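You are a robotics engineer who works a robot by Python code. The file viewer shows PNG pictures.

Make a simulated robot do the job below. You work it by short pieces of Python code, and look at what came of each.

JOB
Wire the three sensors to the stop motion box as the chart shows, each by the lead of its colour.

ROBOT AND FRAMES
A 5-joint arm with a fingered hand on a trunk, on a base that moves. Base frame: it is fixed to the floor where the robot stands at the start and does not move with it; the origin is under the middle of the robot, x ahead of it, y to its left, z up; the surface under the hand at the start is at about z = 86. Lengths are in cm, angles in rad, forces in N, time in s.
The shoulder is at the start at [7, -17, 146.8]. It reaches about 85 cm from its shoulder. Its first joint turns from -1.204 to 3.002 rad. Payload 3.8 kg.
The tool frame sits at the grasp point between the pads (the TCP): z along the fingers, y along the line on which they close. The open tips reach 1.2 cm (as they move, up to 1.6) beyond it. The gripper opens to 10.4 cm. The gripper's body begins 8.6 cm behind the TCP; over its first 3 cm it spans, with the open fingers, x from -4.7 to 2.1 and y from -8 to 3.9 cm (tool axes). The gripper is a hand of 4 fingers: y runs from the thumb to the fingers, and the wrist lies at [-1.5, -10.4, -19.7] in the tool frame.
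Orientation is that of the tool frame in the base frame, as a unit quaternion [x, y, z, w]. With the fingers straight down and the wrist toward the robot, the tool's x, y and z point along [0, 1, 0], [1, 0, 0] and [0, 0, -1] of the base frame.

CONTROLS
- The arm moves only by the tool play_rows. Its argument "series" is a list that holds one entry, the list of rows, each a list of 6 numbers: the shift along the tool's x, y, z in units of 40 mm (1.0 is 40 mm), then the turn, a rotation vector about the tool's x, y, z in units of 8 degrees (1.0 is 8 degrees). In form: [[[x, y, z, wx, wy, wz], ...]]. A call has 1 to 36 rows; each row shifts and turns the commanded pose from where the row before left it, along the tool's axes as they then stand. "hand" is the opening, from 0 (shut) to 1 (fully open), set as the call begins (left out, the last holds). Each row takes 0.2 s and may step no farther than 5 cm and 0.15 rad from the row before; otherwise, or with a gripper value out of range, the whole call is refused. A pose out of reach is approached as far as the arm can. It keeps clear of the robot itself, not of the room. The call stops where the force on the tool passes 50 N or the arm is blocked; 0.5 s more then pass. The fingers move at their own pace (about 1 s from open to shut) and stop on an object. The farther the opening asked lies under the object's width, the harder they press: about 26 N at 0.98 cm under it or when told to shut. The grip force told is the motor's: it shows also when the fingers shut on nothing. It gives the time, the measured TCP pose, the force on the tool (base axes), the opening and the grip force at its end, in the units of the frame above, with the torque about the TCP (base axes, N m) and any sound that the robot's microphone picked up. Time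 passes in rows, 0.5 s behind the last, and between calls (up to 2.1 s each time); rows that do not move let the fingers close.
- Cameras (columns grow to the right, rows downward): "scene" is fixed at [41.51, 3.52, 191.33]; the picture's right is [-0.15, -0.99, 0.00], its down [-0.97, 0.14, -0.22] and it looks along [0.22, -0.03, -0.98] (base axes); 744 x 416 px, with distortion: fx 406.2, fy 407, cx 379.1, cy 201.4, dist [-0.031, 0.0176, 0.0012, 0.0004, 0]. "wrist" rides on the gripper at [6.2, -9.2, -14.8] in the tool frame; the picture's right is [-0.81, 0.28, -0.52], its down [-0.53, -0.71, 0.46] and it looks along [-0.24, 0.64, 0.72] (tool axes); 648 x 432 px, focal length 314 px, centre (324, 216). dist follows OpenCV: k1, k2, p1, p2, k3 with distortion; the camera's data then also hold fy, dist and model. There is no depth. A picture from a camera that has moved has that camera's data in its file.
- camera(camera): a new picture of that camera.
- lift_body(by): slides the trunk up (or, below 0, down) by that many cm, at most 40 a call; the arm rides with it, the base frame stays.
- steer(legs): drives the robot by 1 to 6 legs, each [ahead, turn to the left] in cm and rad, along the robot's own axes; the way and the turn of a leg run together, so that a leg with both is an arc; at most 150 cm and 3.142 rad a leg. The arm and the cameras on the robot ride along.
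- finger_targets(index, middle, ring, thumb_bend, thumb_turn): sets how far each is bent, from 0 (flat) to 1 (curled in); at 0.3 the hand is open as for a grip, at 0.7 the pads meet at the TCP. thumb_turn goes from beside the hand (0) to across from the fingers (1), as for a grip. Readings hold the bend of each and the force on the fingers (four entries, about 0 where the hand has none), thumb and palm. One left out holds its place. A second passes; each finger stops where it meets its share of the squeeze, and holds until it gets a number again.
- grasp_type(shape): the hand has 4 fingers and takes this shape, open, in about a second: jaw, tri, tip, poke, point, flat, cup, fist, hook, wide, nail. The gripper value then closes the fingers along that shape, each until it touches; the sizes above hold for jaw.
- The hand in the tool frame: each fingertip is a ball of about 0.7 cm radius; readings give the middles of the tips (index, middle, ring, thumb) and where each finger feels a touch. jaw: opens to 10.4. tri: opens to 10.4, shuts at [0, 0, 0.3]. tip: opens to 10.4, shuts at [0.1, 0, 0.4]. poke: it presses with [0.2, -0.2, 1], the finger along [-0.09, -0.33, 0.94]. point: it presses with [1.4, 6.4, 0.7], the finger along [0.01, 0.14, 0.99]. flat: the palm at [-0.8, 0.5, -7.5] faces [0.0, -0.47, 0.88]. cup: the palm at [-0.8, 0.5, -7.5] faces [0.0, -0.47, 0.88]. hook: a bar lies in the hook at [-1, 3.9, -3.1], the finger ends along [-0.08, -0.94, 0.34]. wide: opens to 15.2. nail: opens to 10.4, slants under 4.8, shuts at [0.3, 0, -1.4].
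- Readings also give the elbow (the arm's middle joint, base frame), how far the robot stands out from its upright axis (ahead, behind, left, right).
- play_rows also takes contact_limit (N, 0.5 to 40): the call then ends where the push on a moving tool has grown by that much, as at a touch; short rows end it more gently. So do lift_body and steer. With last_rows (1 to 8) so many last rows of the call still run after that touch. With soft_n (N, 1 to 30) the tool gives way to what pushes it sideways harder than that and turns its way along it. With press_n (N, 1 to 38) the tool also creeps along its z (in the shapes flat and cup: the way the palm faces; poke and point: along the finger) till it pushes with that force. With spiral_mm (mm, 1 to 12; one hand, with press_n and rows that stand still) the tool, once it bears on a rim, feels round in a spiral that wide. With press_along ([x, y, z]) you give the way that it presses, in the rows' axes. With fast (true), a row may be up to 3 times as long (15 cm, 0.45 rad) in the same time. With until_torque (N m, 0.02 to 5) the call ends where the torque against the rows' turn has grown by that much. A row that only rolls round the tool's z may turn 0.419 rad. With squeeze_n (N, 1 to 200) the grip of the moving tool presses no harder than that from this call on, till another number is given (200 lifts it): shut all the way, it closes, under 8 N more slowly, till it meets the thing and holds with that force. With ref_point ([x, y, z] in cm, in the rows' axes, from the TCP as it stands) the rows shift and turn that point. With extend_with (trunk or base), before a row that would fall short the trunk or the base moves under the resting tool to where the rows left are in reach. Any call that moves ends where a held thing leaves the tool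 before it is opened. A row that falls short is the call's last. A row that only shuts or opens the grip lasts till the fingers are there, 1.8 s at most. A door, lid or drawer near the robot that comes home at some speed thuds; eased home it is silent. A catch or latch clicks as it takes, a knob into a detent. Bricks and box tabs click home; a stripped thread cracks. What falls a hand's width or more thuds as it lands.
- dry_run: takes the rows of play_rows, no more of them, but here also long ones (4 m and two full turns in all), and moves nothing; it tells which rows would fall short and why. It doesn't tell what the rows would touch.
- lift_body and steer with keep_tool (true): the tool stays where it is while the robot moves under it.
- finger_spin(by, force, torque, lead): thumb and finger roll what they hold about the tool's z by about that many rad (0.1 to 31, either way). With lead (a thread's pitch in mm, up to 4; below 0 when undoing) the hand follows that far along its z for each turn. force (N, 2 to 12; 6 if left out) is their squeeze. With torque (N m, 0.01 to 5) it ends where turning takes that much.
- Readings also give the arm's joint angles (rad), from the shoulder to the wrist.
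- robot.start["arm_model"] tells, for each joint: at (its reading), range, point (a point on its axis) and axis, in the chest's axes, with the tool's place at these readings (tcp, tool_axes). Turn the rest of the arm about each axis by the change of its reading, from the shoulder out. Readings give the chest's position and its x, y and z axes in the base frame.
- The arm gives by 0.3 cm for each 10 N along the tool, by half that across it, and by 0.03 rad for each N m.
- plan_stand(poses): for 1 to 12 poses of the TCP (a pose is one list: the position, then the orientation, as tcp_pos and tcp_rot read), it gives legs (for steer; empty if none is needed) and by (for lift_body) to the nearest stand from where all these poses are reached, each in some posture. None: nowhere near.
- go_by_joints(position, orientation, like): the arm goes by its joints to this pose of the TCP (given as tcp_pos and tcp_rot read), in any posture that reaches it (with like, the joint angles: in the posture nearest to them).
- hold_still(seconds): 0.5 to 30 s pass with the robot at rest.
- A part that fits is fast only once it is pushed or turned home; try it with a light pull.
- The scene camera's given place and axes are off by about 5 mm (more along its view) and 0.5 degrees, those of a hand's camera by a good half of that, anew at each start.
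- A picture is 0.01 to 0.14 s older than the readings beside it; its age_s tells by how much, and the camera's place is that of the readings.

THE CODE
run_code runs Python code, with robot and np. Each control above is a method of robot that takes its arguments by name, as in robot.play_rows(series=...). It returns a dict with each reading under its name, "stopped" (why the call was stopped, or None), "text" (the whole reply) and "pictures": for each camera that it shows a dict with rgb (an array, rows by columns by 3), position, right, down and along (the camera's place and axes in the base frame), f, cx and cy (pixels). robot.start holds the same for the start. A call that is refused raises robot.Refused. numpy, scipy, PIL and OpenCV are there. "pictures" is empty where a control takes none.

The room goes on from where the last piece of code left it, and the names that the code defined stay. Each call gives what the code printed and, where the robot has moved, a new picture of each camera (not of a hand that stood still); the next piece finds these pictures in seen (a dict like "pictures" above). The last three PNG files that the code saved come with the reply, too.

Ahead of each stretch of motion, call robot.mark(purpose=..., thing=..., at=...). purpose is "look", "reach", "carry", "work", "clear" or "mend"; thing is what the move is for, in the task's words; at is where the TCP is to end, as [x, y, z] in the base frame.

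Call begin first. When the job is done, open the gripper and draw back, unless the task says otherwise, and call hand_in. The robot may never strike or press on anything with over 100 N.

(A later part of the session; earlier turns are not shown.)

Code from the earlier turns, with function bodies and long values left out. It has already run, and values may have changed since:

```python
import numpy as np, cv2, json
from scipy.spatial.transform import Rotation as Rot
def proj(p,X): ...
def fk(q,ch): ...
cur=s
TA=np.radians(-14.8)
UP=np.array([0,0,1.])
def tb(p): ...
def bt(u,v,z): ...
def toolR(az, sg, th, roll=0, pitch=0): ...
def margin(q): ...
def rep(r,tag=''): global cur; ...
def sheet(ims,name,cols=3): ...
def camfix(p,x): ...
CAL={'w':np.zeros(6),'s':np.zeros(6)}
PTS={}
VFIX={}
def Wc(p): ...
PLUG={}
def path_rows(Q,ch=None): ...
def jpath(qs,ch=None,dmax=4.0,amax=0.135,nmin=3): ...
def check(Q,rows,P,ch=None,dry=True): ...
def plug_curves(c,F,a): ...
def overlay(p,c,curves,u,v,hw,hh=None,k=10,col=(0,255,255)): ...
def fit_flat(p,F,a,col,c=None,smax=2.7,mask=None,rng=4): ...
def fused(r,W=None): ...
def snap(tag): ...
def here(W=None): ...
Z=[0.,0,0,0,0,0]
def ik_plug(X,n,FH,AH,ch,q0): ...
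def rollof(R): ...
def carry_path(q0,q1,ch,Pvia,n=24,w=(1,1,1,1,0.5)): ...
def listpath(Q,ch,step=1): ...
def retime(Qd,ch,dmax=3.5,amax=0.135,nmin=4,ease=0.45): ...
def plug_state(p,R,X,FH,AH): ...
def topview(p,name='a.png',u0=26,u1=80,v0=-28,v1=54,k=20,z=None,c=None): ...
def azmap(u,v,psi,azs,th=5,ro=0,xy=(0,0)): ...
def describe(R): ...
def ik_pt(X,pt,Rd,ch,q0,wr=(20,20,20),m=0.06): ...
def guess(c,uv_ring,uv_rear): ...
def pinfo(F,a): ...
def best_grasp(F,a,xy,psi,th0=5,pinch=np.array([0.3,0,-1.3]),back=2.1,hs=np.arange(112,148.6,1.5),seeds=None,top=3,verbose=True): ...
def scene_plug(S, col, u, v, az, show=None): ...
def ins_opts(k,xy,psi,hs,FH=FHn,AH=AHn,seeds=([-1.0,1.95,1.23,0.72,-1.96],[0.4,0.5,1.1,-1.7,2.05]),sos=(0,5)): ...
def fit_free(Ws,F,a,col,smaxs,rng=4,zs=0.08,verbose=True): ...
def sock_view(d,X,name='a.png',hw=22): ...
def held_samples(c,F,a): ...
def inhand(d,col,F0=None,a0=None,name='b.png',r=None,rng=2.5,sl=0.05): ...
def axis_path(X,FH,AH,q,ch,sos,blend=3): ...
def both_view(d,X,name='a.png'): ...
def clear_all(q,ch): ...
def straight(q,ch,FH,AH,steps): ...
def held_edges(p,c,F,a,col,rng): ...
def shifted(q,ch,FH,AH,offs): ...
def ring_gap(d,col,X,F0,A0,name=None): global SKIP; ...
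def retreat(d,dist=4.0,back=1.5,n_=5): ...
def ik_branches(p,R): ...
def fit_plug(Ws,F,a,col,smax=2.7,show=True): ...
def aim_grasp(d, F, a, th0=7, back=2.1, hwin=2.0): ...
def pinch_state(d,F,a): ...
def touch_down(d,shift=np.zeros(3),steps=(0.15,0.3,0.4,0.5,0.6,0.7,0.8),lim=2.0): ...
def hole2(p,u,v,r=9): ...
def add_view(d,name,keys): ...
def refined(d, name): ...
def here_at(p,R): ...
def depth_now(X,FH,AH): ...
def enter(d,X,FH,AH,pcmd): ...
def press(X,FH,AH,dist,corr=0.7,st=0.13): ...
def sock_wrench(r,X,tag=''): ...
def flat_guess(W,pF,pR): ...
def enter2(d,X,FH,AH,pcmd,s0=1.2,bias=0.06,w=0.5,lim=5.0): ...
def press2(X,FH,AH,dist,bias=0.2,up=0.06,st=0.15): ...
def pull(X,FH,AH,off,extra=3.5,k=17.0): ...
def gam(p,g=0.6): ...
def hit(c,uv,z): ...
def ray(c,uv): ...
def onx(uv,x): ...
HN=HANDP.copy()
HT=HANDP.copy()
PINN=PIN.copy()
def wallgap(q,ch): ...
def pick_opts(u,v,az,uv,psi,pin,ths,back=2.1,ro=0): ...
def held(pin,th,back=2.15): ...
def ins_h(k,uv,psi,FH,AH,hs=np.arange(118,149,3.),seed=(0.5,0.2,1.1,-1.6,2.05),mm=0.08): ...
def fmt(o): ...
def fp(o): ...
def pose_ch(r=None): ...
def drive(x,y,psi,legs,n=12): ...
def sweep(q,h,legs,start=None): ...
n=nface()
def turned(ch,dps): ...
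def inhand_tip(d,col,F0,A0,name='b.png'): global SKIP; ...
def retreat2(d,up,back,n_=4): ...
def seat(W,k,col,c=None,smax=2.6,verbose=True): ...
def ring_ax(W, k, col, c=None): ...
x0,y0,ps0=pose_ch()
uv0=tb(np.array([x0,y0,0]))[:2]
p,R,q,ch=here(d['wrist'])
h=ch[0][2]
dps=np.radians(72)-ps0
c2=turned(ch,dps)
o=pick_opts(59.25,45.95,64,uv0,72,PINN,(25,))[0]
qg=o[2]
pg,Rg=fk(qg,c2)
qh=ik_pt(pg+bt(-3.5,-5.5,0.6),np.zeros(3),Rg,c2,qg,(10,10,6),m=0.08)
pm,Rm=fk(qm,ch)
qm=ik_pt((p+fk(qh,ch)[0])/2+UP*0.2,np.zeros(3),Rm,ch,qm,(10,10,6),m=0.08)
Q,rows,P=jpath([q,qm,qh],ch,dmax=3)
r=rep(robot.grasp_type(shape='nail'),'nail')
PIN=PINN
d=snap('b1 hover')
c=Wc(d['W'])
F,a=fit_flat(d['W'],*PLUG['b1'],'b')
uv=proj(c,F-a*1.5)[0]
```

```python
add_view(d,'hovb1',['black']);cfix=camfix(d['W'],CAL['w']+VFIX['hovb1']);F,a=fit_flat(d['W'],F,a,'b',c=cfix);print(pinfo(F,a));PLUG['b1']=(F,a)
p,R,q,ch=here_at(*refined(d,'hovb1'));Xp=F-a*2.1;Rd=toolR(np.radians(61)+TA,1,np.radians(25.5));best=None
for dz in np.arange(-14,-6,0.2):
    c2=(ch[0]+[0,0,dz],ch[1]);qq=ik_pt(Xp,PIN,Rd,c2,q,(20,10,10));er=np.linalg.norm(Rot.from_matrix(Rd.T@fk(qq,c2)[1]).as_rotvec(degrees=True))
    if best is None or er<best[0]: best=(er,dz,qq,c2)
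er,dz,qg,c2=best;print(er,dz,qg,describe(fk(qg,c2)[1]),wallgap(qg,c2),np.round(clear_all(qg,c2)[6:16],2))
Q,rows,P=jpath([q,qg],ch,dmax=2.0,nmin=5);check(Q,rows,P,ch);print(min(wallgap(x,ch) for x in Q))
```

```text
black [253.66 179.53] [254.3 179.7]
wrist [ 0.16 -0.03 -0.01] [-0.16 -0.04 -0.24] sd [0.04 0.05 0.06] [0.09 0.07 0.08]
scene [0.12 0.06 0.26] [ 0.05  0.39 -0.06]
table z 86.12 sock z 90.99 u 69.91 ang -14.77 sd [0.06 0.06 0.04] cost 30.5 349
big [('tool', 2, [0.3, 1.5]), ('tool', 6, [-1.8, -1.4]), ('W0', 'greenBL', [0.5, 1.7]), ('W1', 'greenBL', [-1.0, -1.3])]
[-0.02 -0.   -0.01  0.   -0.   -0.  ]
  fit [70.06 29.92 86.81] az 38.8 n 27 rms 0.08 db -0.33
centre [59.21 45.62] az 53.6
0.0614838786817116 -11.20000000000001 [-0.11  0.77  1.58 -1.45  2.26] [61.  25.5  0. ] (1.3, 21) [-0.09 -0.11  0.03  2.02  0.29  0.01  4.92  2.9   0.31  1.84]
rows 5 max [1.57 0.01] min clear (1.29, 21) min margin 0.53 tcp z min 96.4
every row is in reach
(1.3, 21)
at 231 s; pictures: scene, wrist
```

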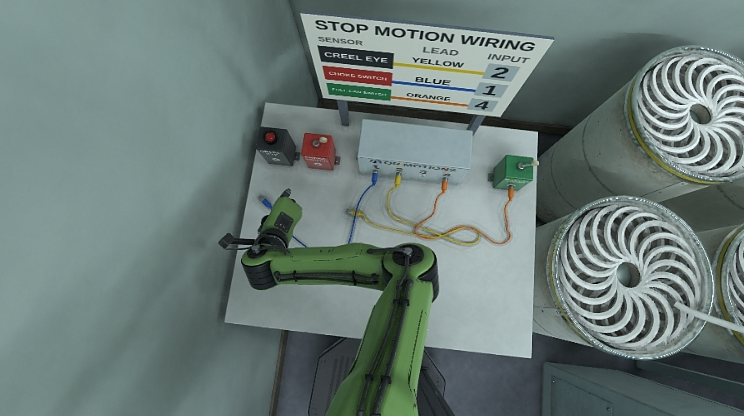

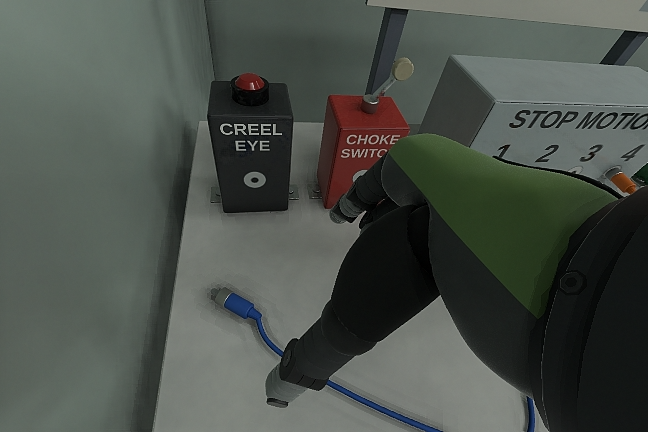

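```python
r=rep(robot.play_rows(series=[rows],hand=0.26,contact_limit=4.0),'aim');assert r['stopped'] is None
p,R=fused(cur);T=np.array(cur['fingertips']);tipz=(p+R@((T[0]+T[3])/2))[2];print(tipz,describe(R))
r=rep(robot.lift_body(by=float(86.85+0.9-tipz)),'down')
d=snap('b1 low');F2,a2=fit_flat(d['W'],F,a,'b',smax=1.5);pinch_state(d,F2,a2);pinch_state(d,F,a)
c=Wc(d['W']);sheet([overlay(gam(d['W']),c,plug_curves(c,F2,a2),315,270,60,50,9)],'b.png')
```

```text
aim | stop: None | t 233.5 | tcp [68.69, 28.71, 96.36] tb [59.08 45.3  96.36] | F [0.3, -0.3, 0.0] M [0.0, 0.01, 0.0] | gap 2.77 grip 0.1
   q [-0.11  0.77  1.58 -1.46  2.27] chest [3.07, 8.55, 143.25] xyh [3.0, 8.6, 1.254] out [44.8, 27.2, 30.9, 61.4] tips [[0.21, 2.19, -1.42], [-0.86, -0.43, -4.7], [-2.46, -0.66, -5.57], [0.21, -2.24, -1.6]] ff [0.0, 0.0, 0.0, 0.1, 0.0, 0.0]
   extra {"joints allow a turn about the tool's z of": [0.0, 0.0]}
97.87314331965432 [61.1 25.3 -0. ]
down | stop: None | t 235.2 | tcp [68.65, 28.8, 86.47] tb [59.02 45.38 86.47] | F [-0.9, -0.5, -0.3] M [-0.04, 0.0, -0.02] | gap 2.77 grip 0.1
   q [-0.11  0.77  1.58 -1.45  2.26] chest [2.96, 8.66, 133.33] xyh [3.0, 8.6, 1.254] out [44.8, 27.2, 30.9, 61.4] tips [[0.21, 2.19, -1.42], [-0.86, -0.43, -4.7], [-2.46, -0.66, -5.57], [0.21, -2.24, -1.6]] ff [0.0, 0.1, 0.0, 0.1, 0.1, 0.0]
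  fit [70.09 29.96 86.81] az 38.6 n 27 rms 0.05 db -0.19
  pinch behind front 2.37 side -0.03 z 87.98 [61.1 25.2  0.1] centre [59.22 45.67] az 53.4
  pinch behind front 2.32 side -0.01 z 87.98 [61.1 25.2  0.1] centre [59.21 45.62] az 53.6
at 235 s; pictures: scene, wrist, b.png
```

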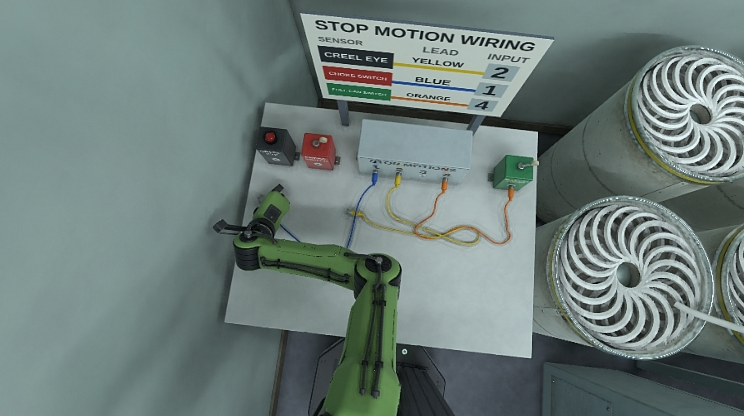

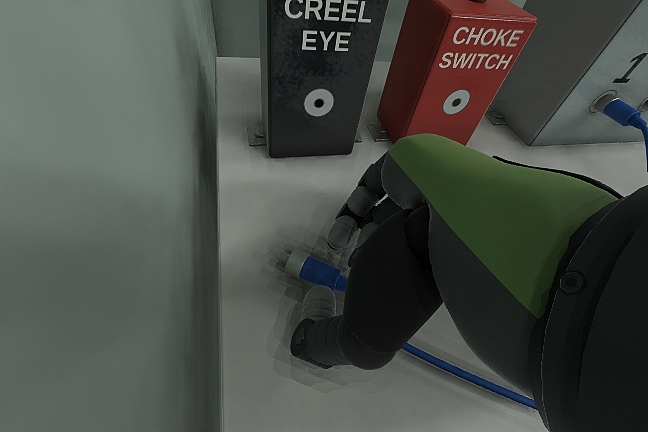

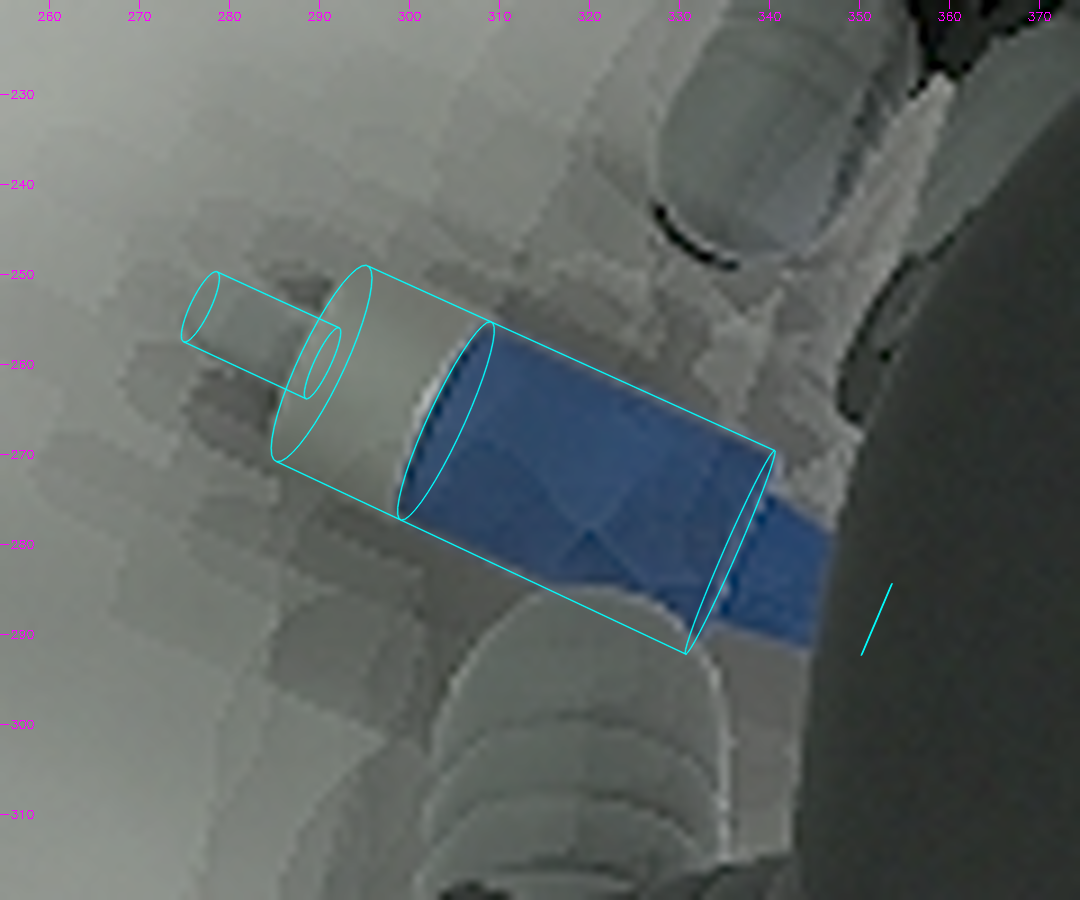

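```python
r=rep(robot.lift_body(by=-1.25,contact_limit=2.0),'down')
d=snap('b1 touch');p,R=d['pose'];T=np.array(cur['fingertips']);print('tip z',(p+R@T[0])[2],(p+R@T[3])[2]);F2,a2=fit_flat(d['W'],F,a,'b',smax=1.5);pinch_state(d,F2,a2)
c=Wc(d['W']);sheet([overlay(gam(d['W']),c,plug_curves(c,F2,a2),315,270,60,50,9)],'b.png')
```

```text
down | stop: the force on the tool changed by as much as was asked; the commanded pose is now the measured one | t 236.7 | tcp [68.52, 28.8, 85.38] tb [58.89 45.35 85.38] | F [-0.5, 0.4, 0.8] M [-0.01, 0.05, -0.06] | gap 2.77 grip 0.1
   q [-0.11  0.77  1.59 -1.46  2.26] chest [3.05, 8.63, 132.23] xyh [3.0, 8.6, 1.254] out [44.8, 27.2, 30.9, 61.4] tips [[0.21, 2.19, -1.42], [-0.86, -0.43, -4.7], [-2.46, -0.66, -5.57], [0.18, -2.07, -1.49]] ff [0.0, 0.0, 0.0, 0.1, 0.9, 0.0]
   extra {'touch': [None, None, None, [-0.3, -2.39, -0.78]]}
tip z 86.85374271382915 86.90778901668054
  fit [70.06 30.   86.81] az 38.2 n 27 rms 0.05 db -0.20
  pinch behind front 2.35 side -0.06 z 86.88 [61.1 25.3  0.1] centre [59.17 45.71] az 53.0
at 237 s; pictures: scene, wrist, b.png
```

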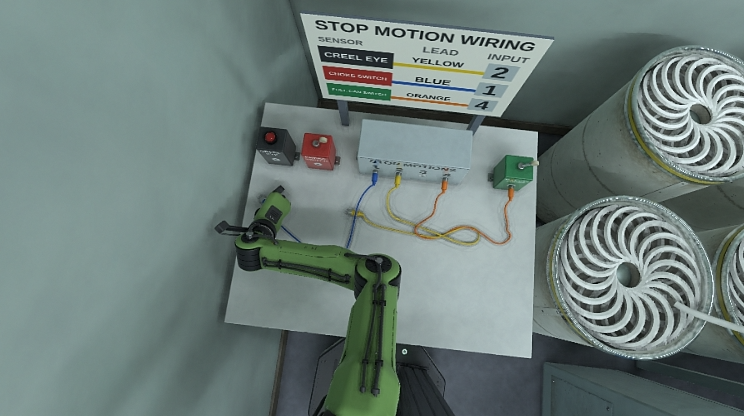

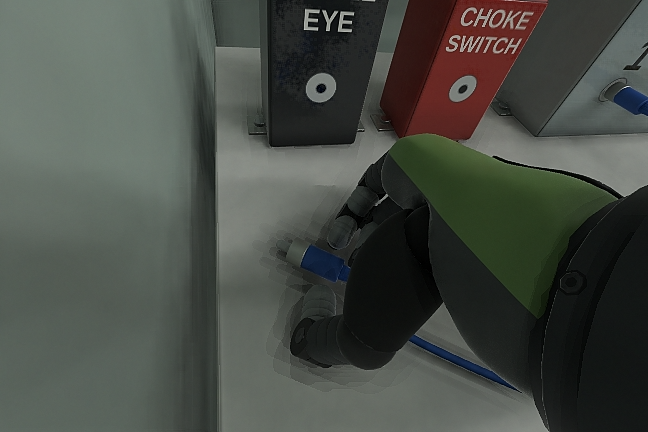

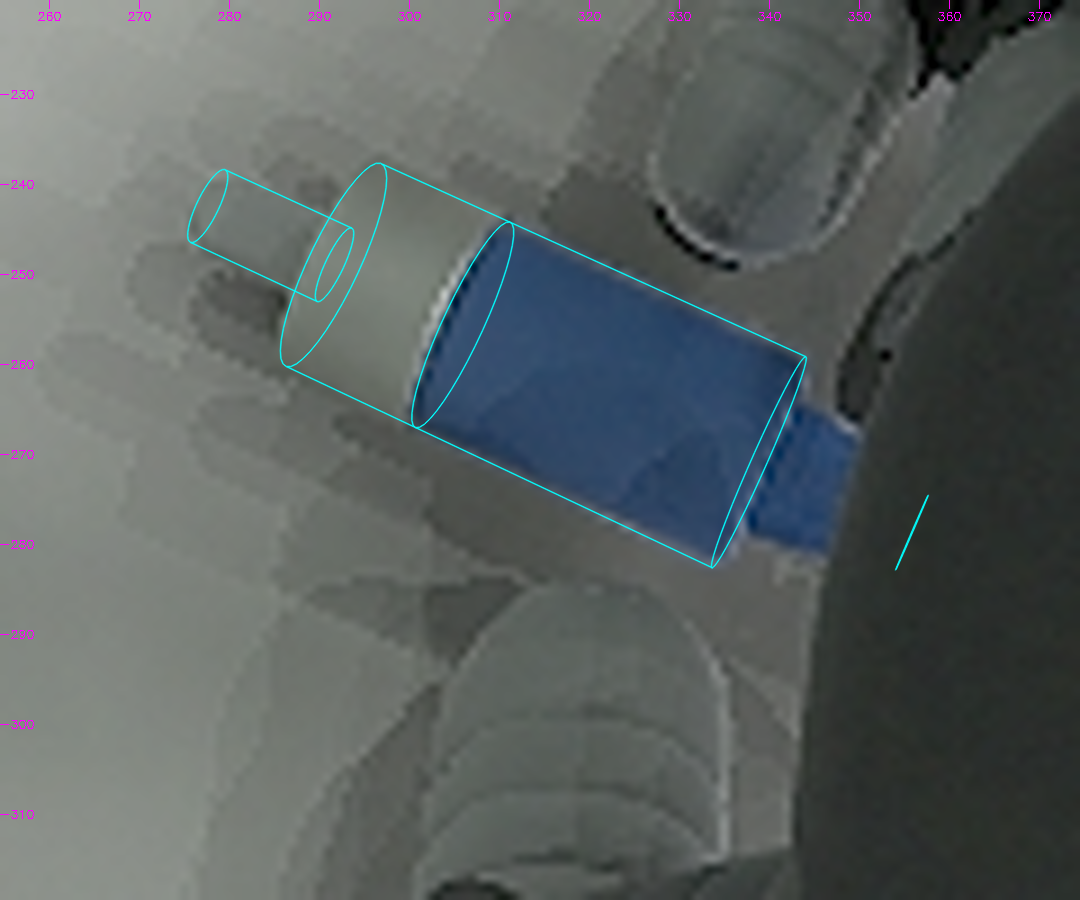

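```python
r=rep(robot.play_rows(series=[[Z,Z,Z]],hand=0,squeeze_n=10),'pinch')
assert 0.4<r['finger_gap']<1.3 and r['finger forces'][0]>4 and r['finger forces'][4]>4
d=snap('b1 shut');p,R=d['pose'];F3,a3=fit_flat(d['W'],F2,a2,'b',smax=1.4);FH,AH=R.T@(F3-p),R.T@a3;print(FH,AH,pinfo(F3,a3))
X=PTS['red'];x0,y0,ps0=pose_ch();uv0=tb(np.array([x0,y0,0]))[:2]
print([(x[0],x[1],x[2],x[3]) for x in ins_h('red',uv0,np.degrees(ps0),FH,AH,hs=np.arange(134,148.1,1.))])
c=Wc(d['W']);sheet([overlay(gam(d['W']),c,plug_curves(c,F3,a3),315,270,60,50,9)],'b.png')
```

```text
pinch | stop: None | t 238.2 | tcp [68.51, 28.74, 85.44] tb [58.9  45.29 85.44] | F [-0.1, 0.7, -0.2] M [0.03, 0.02, 0.03] | gap 0.95 grip 4.3
   q [-0.11  0.77  1.58 -1.46  2.27] chest [3.06, 8.63, 132.23] xyh [3.0, 8.6, 1.254] out [44.7, 27.2, 30.9, 60.8] tips [[0.37, 1.05, -1.33], [-0.89, -0.43, -5.18], [-2.44, -0.68, -6.02], [0.27, -1.44, -1.61]] ff [5.4, 0.0, 0.0, 0.1, 5.3, 0.0]
   extra {'mean force': [0.06, 0.13, 0.68], 'touch': [[0.4, 0.57, -1.45], None, None, [0.17, -0.75, -1.55]], "joints allow a turn about the tool's z of": [0.0, 0.0]}
  fit [69.85 30.23 86.81] az 46.0 n 27 rms 0.08 db -0.18
[ 2.34 -0.04 -0.37] [0.9  0.   0.43] centre [59.08 45.76] az 60.8
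[(np.float64(139.0), -6, 0.09, 3.6), (np.float64(140.0), -5, 0.13, 3.9), (np.float64(141.0), -4, 0.17, 4.2), (np.float64(142.0), -2, 0.18, 4.5), (np.float64(143.0), -1, 0.17, 4.8), (np.float64(144.0), 0, 0.16, 5.2), (np.float64(145.0), 2, 0.15, 5.7), (np.float64(146.0), 4, 0.14, 6.2)]
at 238 s; pictures: scene, wrist, b.png
```

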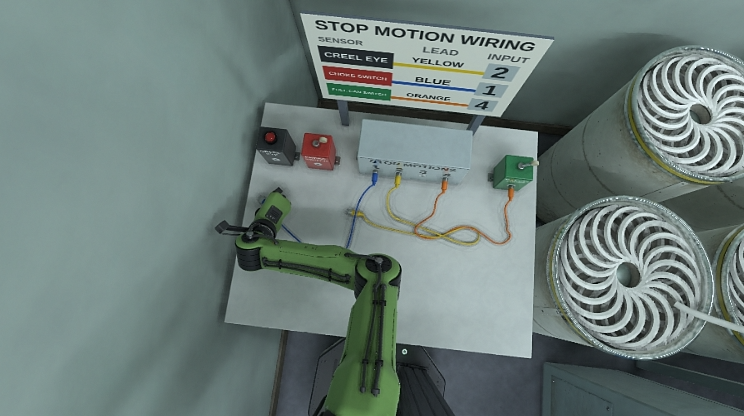

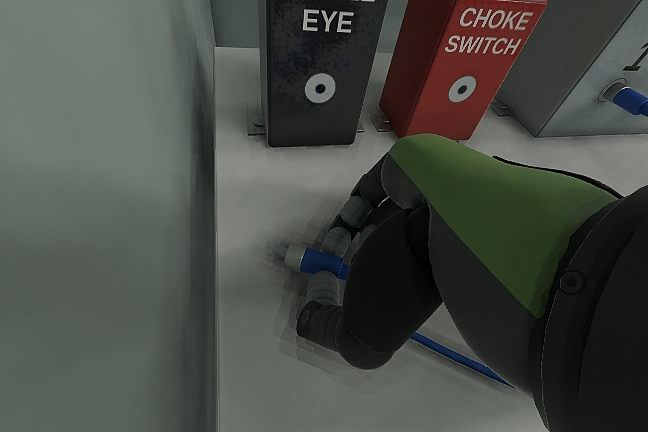

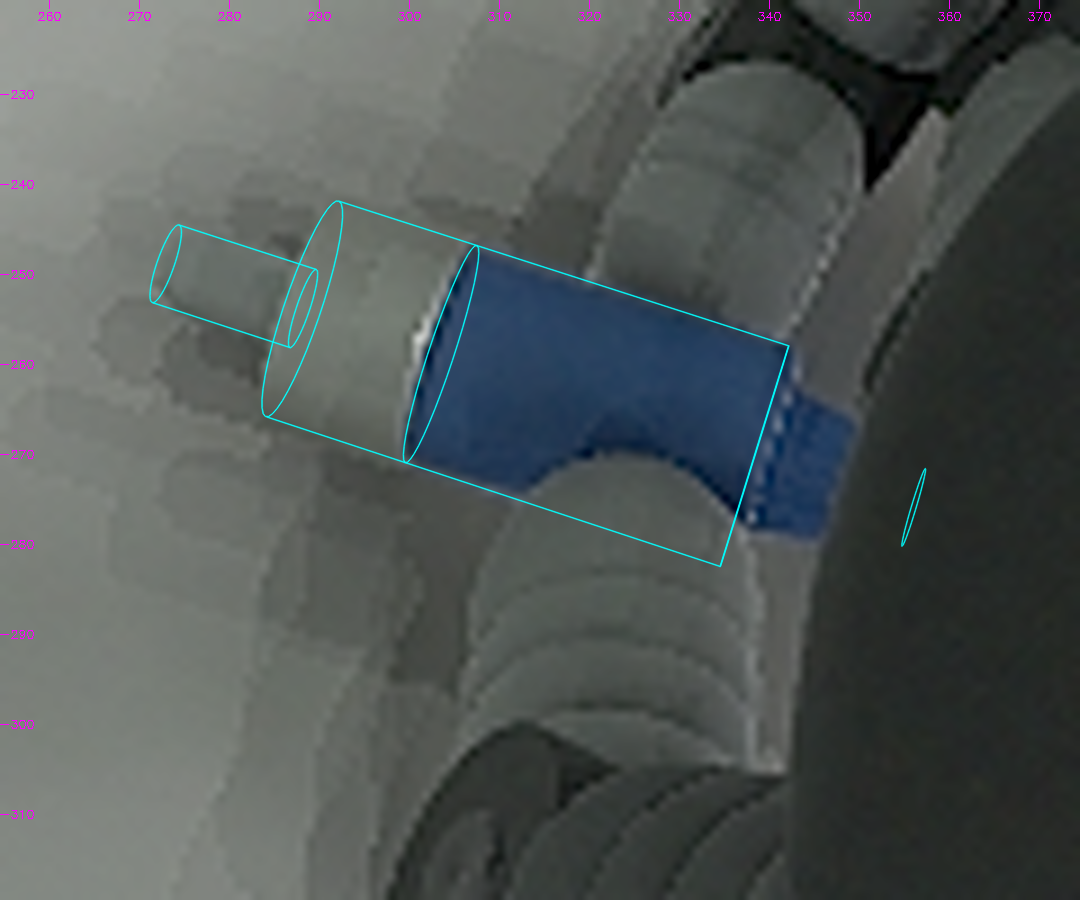

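```python
robot.mark(purpose='carry',thing='blue lead plug to the choke switch',at=list(np.round(X-n*7.3-[0,0,1.2],2)))
r=rep(robot.lift_body(by=10.8),'lift')
d=snap('b1 lifted');Fn,An=inhand(d,'b',FH,AH)
p,R,q,ch=here(d['wrist'])
q1,e=ik_plug(X-n*5.0,n,FH,AH,ch,np.array([0.5,0.6,1.0,-1.7,2.7]));print(q1,e,margin(q1),tb(fk(q1,ch)[0]),rollof(fk(q1,ch)[1]))
Qc=carry_path(q,q1,ch,[(0.3,bt(59.3,39.5,95)),(0.65,bt(60.5,34.8,92.3))])
Q,rows,P=retime(Qc,ch,dmax=3.0,amax=0.13);check(Q,rows,P,ch);listpath(Q,ch);print([wallgap(x,ch)[0] for x in Q])
```

```text
lift | stop: None | t 240.0 | tcp [68.74, 28.77, 96.15] tb [59.11 45.37 96.15] | F [0.3, -0.3, -0.5] M [-0.05, 0.03, 0.01] | gap 0.9 grip 4.7
   q [-0.11  0.77  1.58 -1.46  2.26] chest [3.08, 8.64, 142.83] xyh [3.0, 8.6, 1.254] out [44.8, 27.2, 30.9, 60.8] tips [[0.25, 1.07, -1.34], [-0.9, -0.35, -5.49], [-2.45, -0.63, -6.34], [0.32, -1.27, -1.59]] ff [5.0, 0.0, 0.0, 0.0, 5.0, 0.0]
   extra {'touch': [[0.43, 0.61, -1.44], None, None, [0.21, -0.77, -1.47]]}
  in hand F [ 2.37 -0.07 -0.45] tip [ 3.19 -0.07 -0.08] yaw 0.1 pitch 24.2 n 42 cost 8.0 db 0.08 pinch back 2.30 off [ 0.03 -0.01 -0.07]
[ 0.21  0.66  0.87 -1.77  2.83] 0.002185396952048002 0.17187210430978617 [62.93 32.41 89.65] -6.319296998533036
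rows 11 max [1.98 0.12] min clear (1.25, 21) min margin 0.13 tcp z min 89.6
every row is in reach
[-0.11  0.77  1.58 -1.46  2.26] tb [59.01 45.36 96.12] az 61 el -0 clear (1.25, 21)
[-0.12  0.77  1.59 -1.5   2.27] tb [59.01 44.09 95.96] az 59 el -2 clear (1.7, 21)
[-0.13  0.77  1.59 -1.58  2.3 ] tb [59.04 42.17 95.62] az 55 el -4 clear (2.23, 21)
[-0.11  0.75  1.56 -1.67  2.34] tb [59.22 40.26 95.14] az 48 el -5 clear (2.54, 21)
[-0.07  0.73  1.5  -1.74  2.39] tb [59.54 38.89 94.67] az 41 el -6 clear (2.65, 21)
[-0.03  0.72  1.43 -1.79  2.44] tb [59.84 37.73 94.11] az 34 el -7 clear (2.78, 21)
[ 0.02  0.7   1.35 -1.83  2.5 ] tb [60.11 36.67 93.49] az 27 el -7 clear (3.0, 21)
[ 0.07  0.68  1.26 -1.86  2.57] tb [60.37 35.68 92.82] az 20 el -6 clear (3.35, 21)
[ 0.12  0.67  1.16 -1.88  2.64] tb [60.61 34.71 92.12] az 13 el -6 clear (2.82, 4)
[ 0.17  0.66  1.04 -1.87  2.72] tb [61.14 33.72 91.3 ] az 6 el -4 clear (2.6, 4)
[ 0.2   0.65  0.94 -1.82  2.79] tb [62.04 32.9  90.41] az 2 el -2 clear (2.9, 4)
[ 0.21  0.66  0.87 -1.77  2.83] tb [62.93 32.41 89.65] az 0 el 0 clear (3.45, 4)
[1.3, 1.7, 2.2, 2.5, 2.7, 2.8, 3.0, 3.3, 2.8, 2.6, 2.9, 3.5]
at 240 s; pictures: scene, wrist, b.png
```

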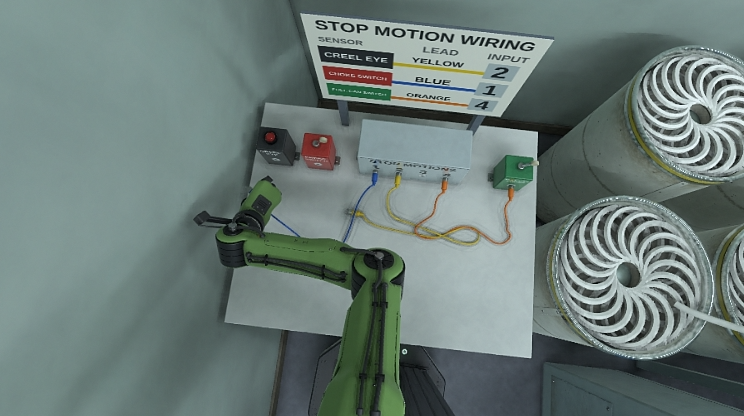

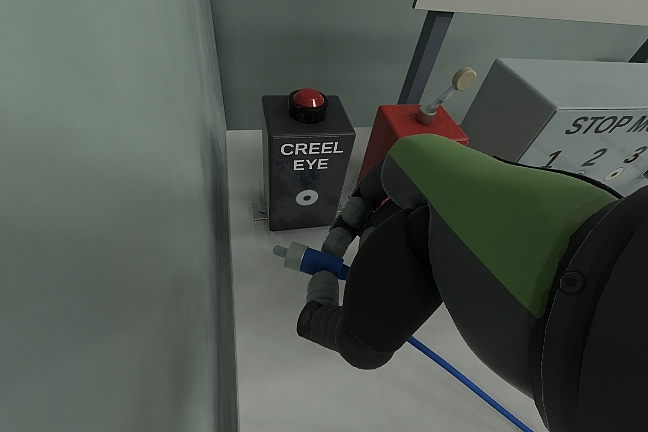

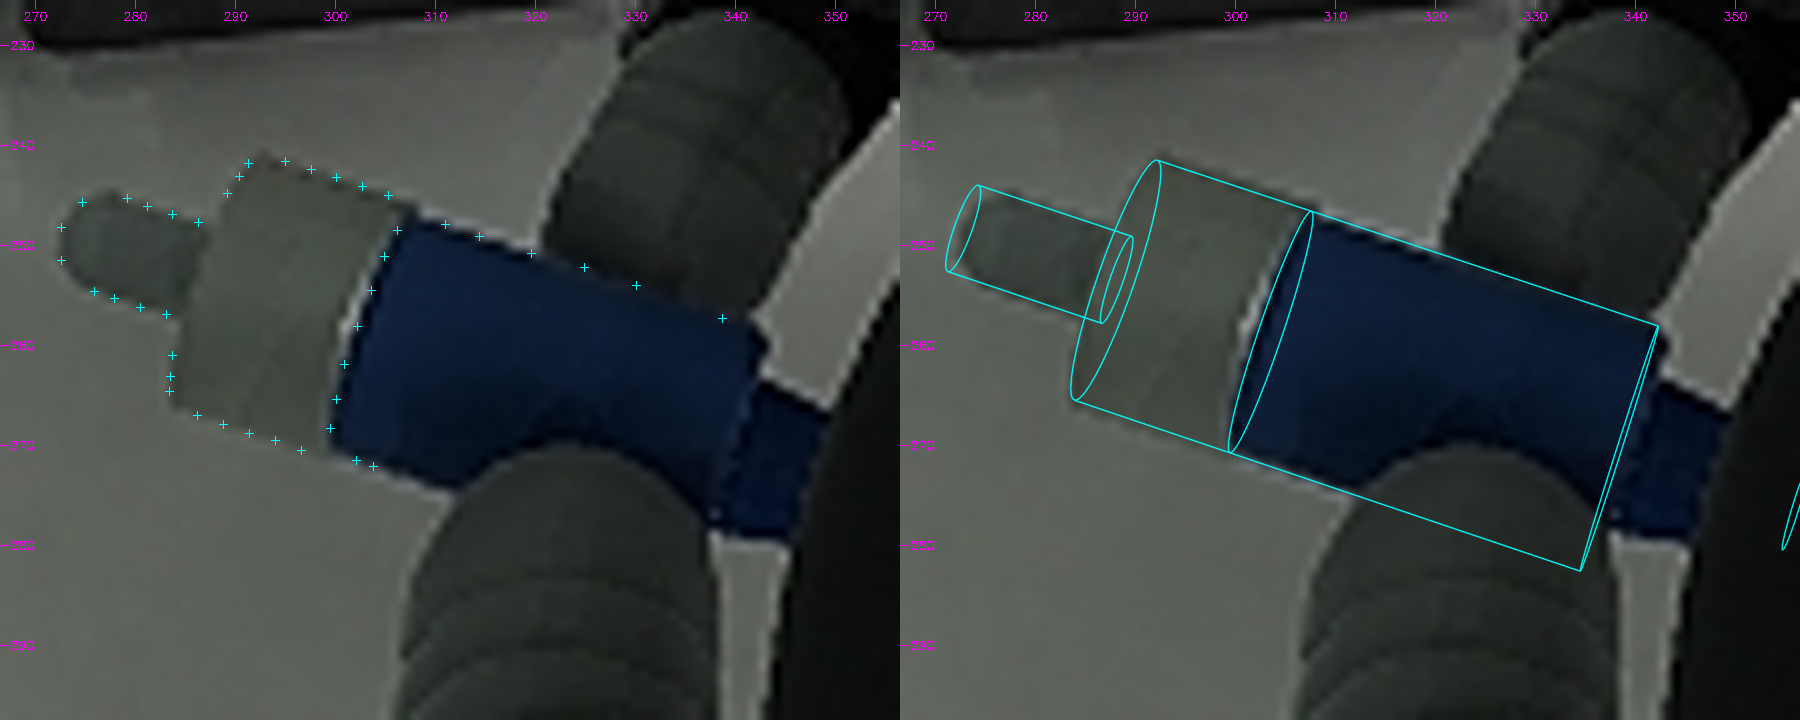

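```python
r=rep(robot.play_rows(series=[rows],squeeze_n=14),'carry')
d=snap('pre red');FH,AH=inhand(d,'b',FH,AH);sock_view(d,X);plug_state(*d['pose'],X,FH,AH);topview(d['scene'],'c.png')
```

```text
carry | stop: None | t 242.5 | tcp [69.09, 15.21, 89.77] tb [62.91 32.35 89.77] | F [-0.3, 0.2, -0.7] M [0.03, -0.01, 0.0] | gap 0.86 grip 6.6
   q [ 0.22  0.66  0.87 -1.77  2.83] chest [3.06, 8.61, 142.83] xyh [3.0, 8.6, 1.254] out [44.1, 27.2, 30.9, 61.5] tips [[0.32, 1.0, -1.44], [-0.91, -0.22, -5.77], [-2.49, -0.48, -6.54], [0.24, -1.42, -1.52]] ff [5.9, 0.0, 0.0, 0.1, 5.7, 0.1]
   extra {'touch': [[0.32, 0.6, -1.42], None, None, [0.29, -0.77, -1.5]], "joints allow a turn about the tool's z of": [0.0, 0.0]}
  in hand F [ 2.42 -0.08 -0.46] tip [ 3.24 -0.06 -0.09] yaw 1.7 pitch 24.0 n 43 cost 6.4 db 0.10 pinch back 2.36 off [ 0.03 -0.   -0.06]
  socket predicted at 204.5 227.7
  pin tip: depth -4.10 left -0.00 up 0.19 | yaw -1.2 pitch 1.3 roll -6
at 243 s; pictures: scene, wrist, b.png, a.png, c.png
```

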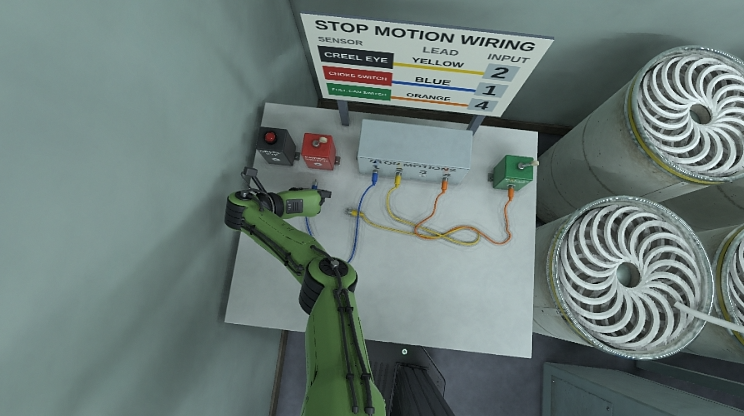

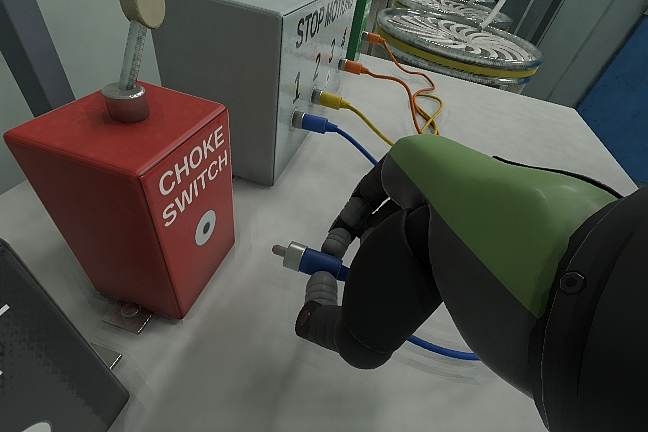

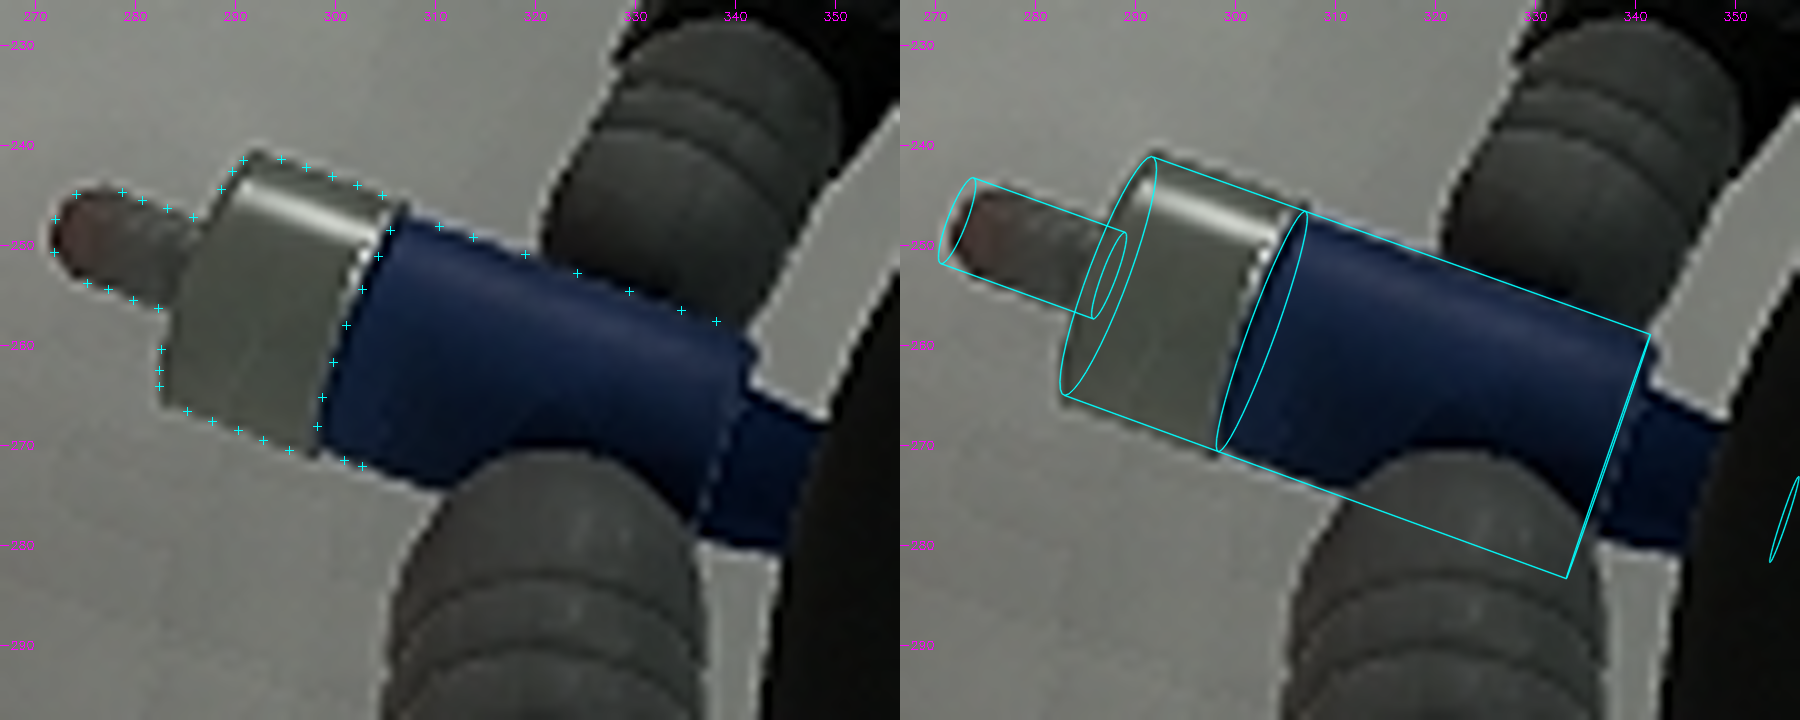

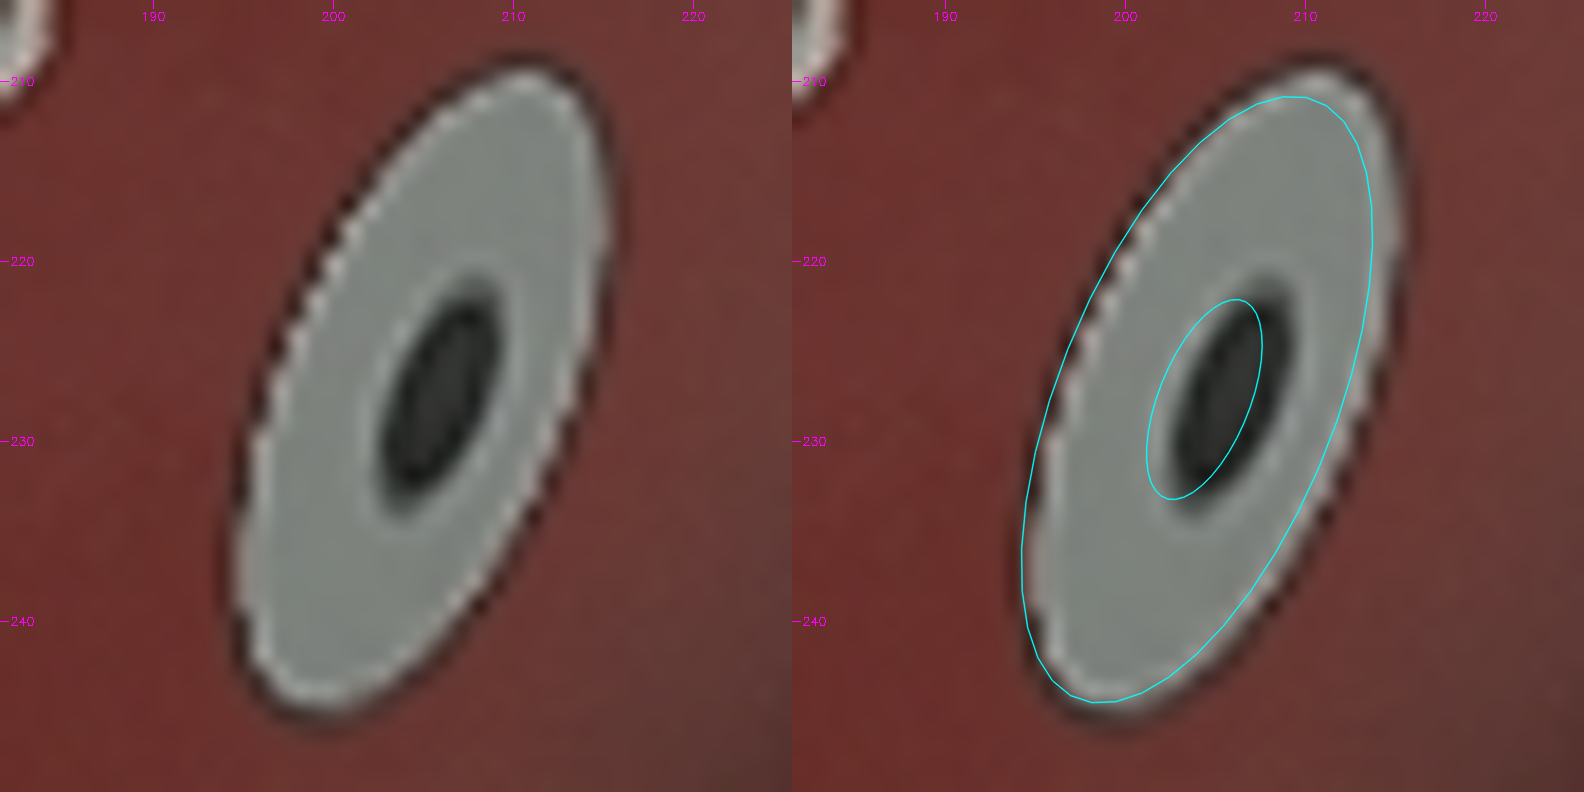

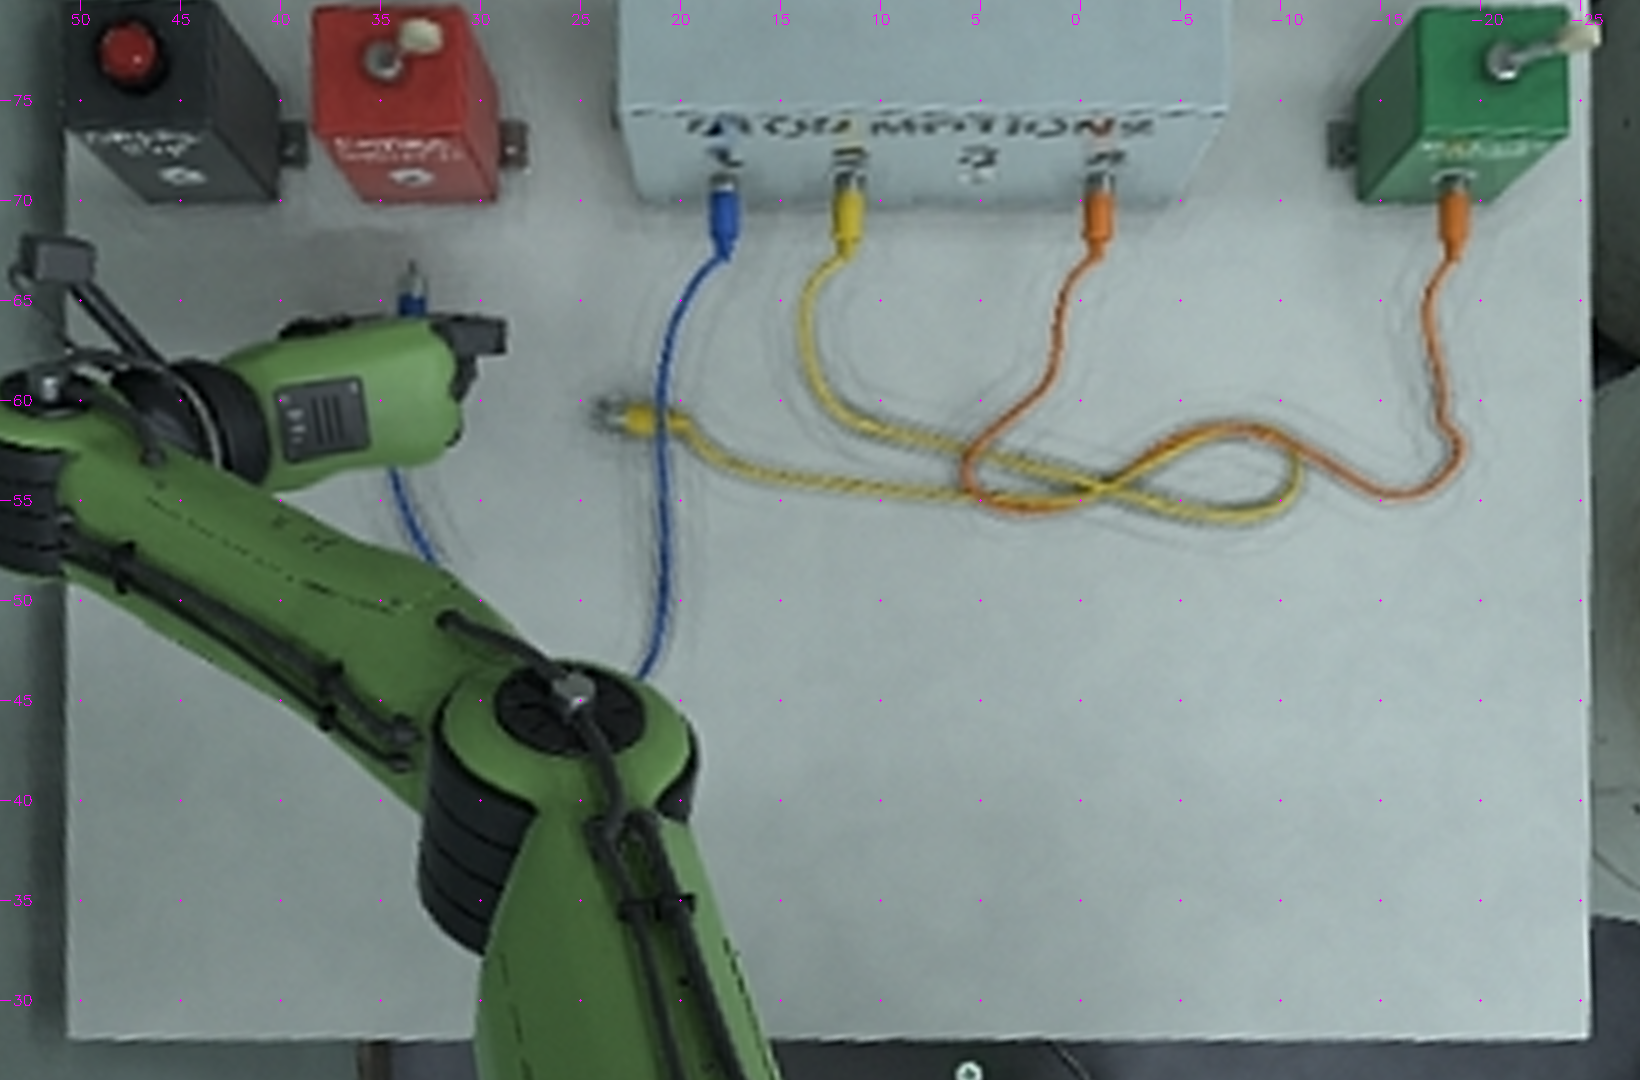

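```python
X0=PTS['red'].copy();add_view(d,'prered',['red']);X=PTS['red'];print(tb(X0),tb(X))
FH=np.array([2.41,-0.07,-0.44]);AH=np.array([1,0.027,np.tan(np.radians(24.5))]);AH/=np.linalg.norm(AH)
p,R,q,ch=here_at(*refined(d,'prered'));print(p-d['pose'][0]);plug_state(p,R,X,FH,AH)
Q=axis_path(X,FH,AH,q,ch,[4.5,3.7,2.8,2.0,1.45],blend=4);rows,P=path_rows(Q,ch);check(Q,rows,P,ch)
robot.mark(purpose='carry',thing='blue lead plug to the choke switch',at=list(np.round(P[-1][0],2)))
r=rep(robot.play_rows(series=[rows]),'align');pcmd=P[-1][0]
d=snap('red 1.45');Fn,An=inhand(d,'b',FH,AH);plug_state(*d['pose'],X,Fn,An);both_view(d,X);print(pcmd-d['pose'][0])
```

```text
red [204.46 227.7 ] [205.9 227.6]
wrist [ 0.16 -0.03 -0.02] [-0.15 -0.04 -0.26] sd [0.04 0.05 0.06] [0.09 0.07 0.07]
scene [0.11 0.07 0.27] [ 0.05  0.4  -0.09]
table z 86.12 sock z 90.99 u 69.91 ang -14.74 sd [0.06 0.05 0.04] cost 31.0 357
big [('tool', 2, [0.3, 1.4]), ('tool', 6, [-1.7, -1.4]), ('tool', 8, [1.2, 0.3]), ('W0', 'greenBL', [0.5, 1.7]), ('W1', 'greenBL', [-1.0, -1.3])]
[-0.03 -0.   -0.01  0.   -0.    0.  ]
[69.89 32.61 90.97] [69.85 32.61 90.99]
[0.04 0.01 0.01]
  pin tip: depth -4.03 left 0.01 up 0.15 | yaw -1.2 pitch 0.8 roll -6
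rows 5 max [0.9  0.01] min clear (2.85, 8) min margin 0.17 tcp z min 89.6
every row is in reach
align | stop: None | t 244.1 | tcp [72.42, 14.3, 89.67] tb [66.36 32.32 89.67] | F [0.0, -0.1, -0.9] M [0.02, -0.01, 0.03] | gap 0.86 grip 6.3
   q [ 0.29  0.69  0.71 -1.63  2.76] chest [3.05, 8.63, 142.83] xyh [3.0, 8.6, 1.254] out [43.7, 27.2, 30.9, 65.0] tips [[0.32, 1.0, -1.44], [-0.91, -0.22, -5.77], [-2.49, -0.48, -6.54], [0.24, -1.42, -1.52]] ff [5.8, 0.1, 0.0, 0.0, 5.8, 0.0]
   extra {'touch': [[0.39, 0.6, -1.35], None, None, [0.35, -0.77, -1.56]], "joints allow a turn about the tool's z of": [0.0, 0.0]}
  in hand F [ 2.42 -0.09 -0.45] tip [ 3.24 -0.07 -0.09] yaw 1.5 pitch 23.9 n 44 cost 14.8 db 0.12 pinch back 2.32 off [ 0.03 -0.   -0.07]
  pin tip: depth -0.58 left -0.04 up 0.08 | yaw 0.2 pitch 0.7 roll -5
[ 0.04  0.06 -0.05]
at 244 s; pictures: scene, wrist, b.png, a.png
```

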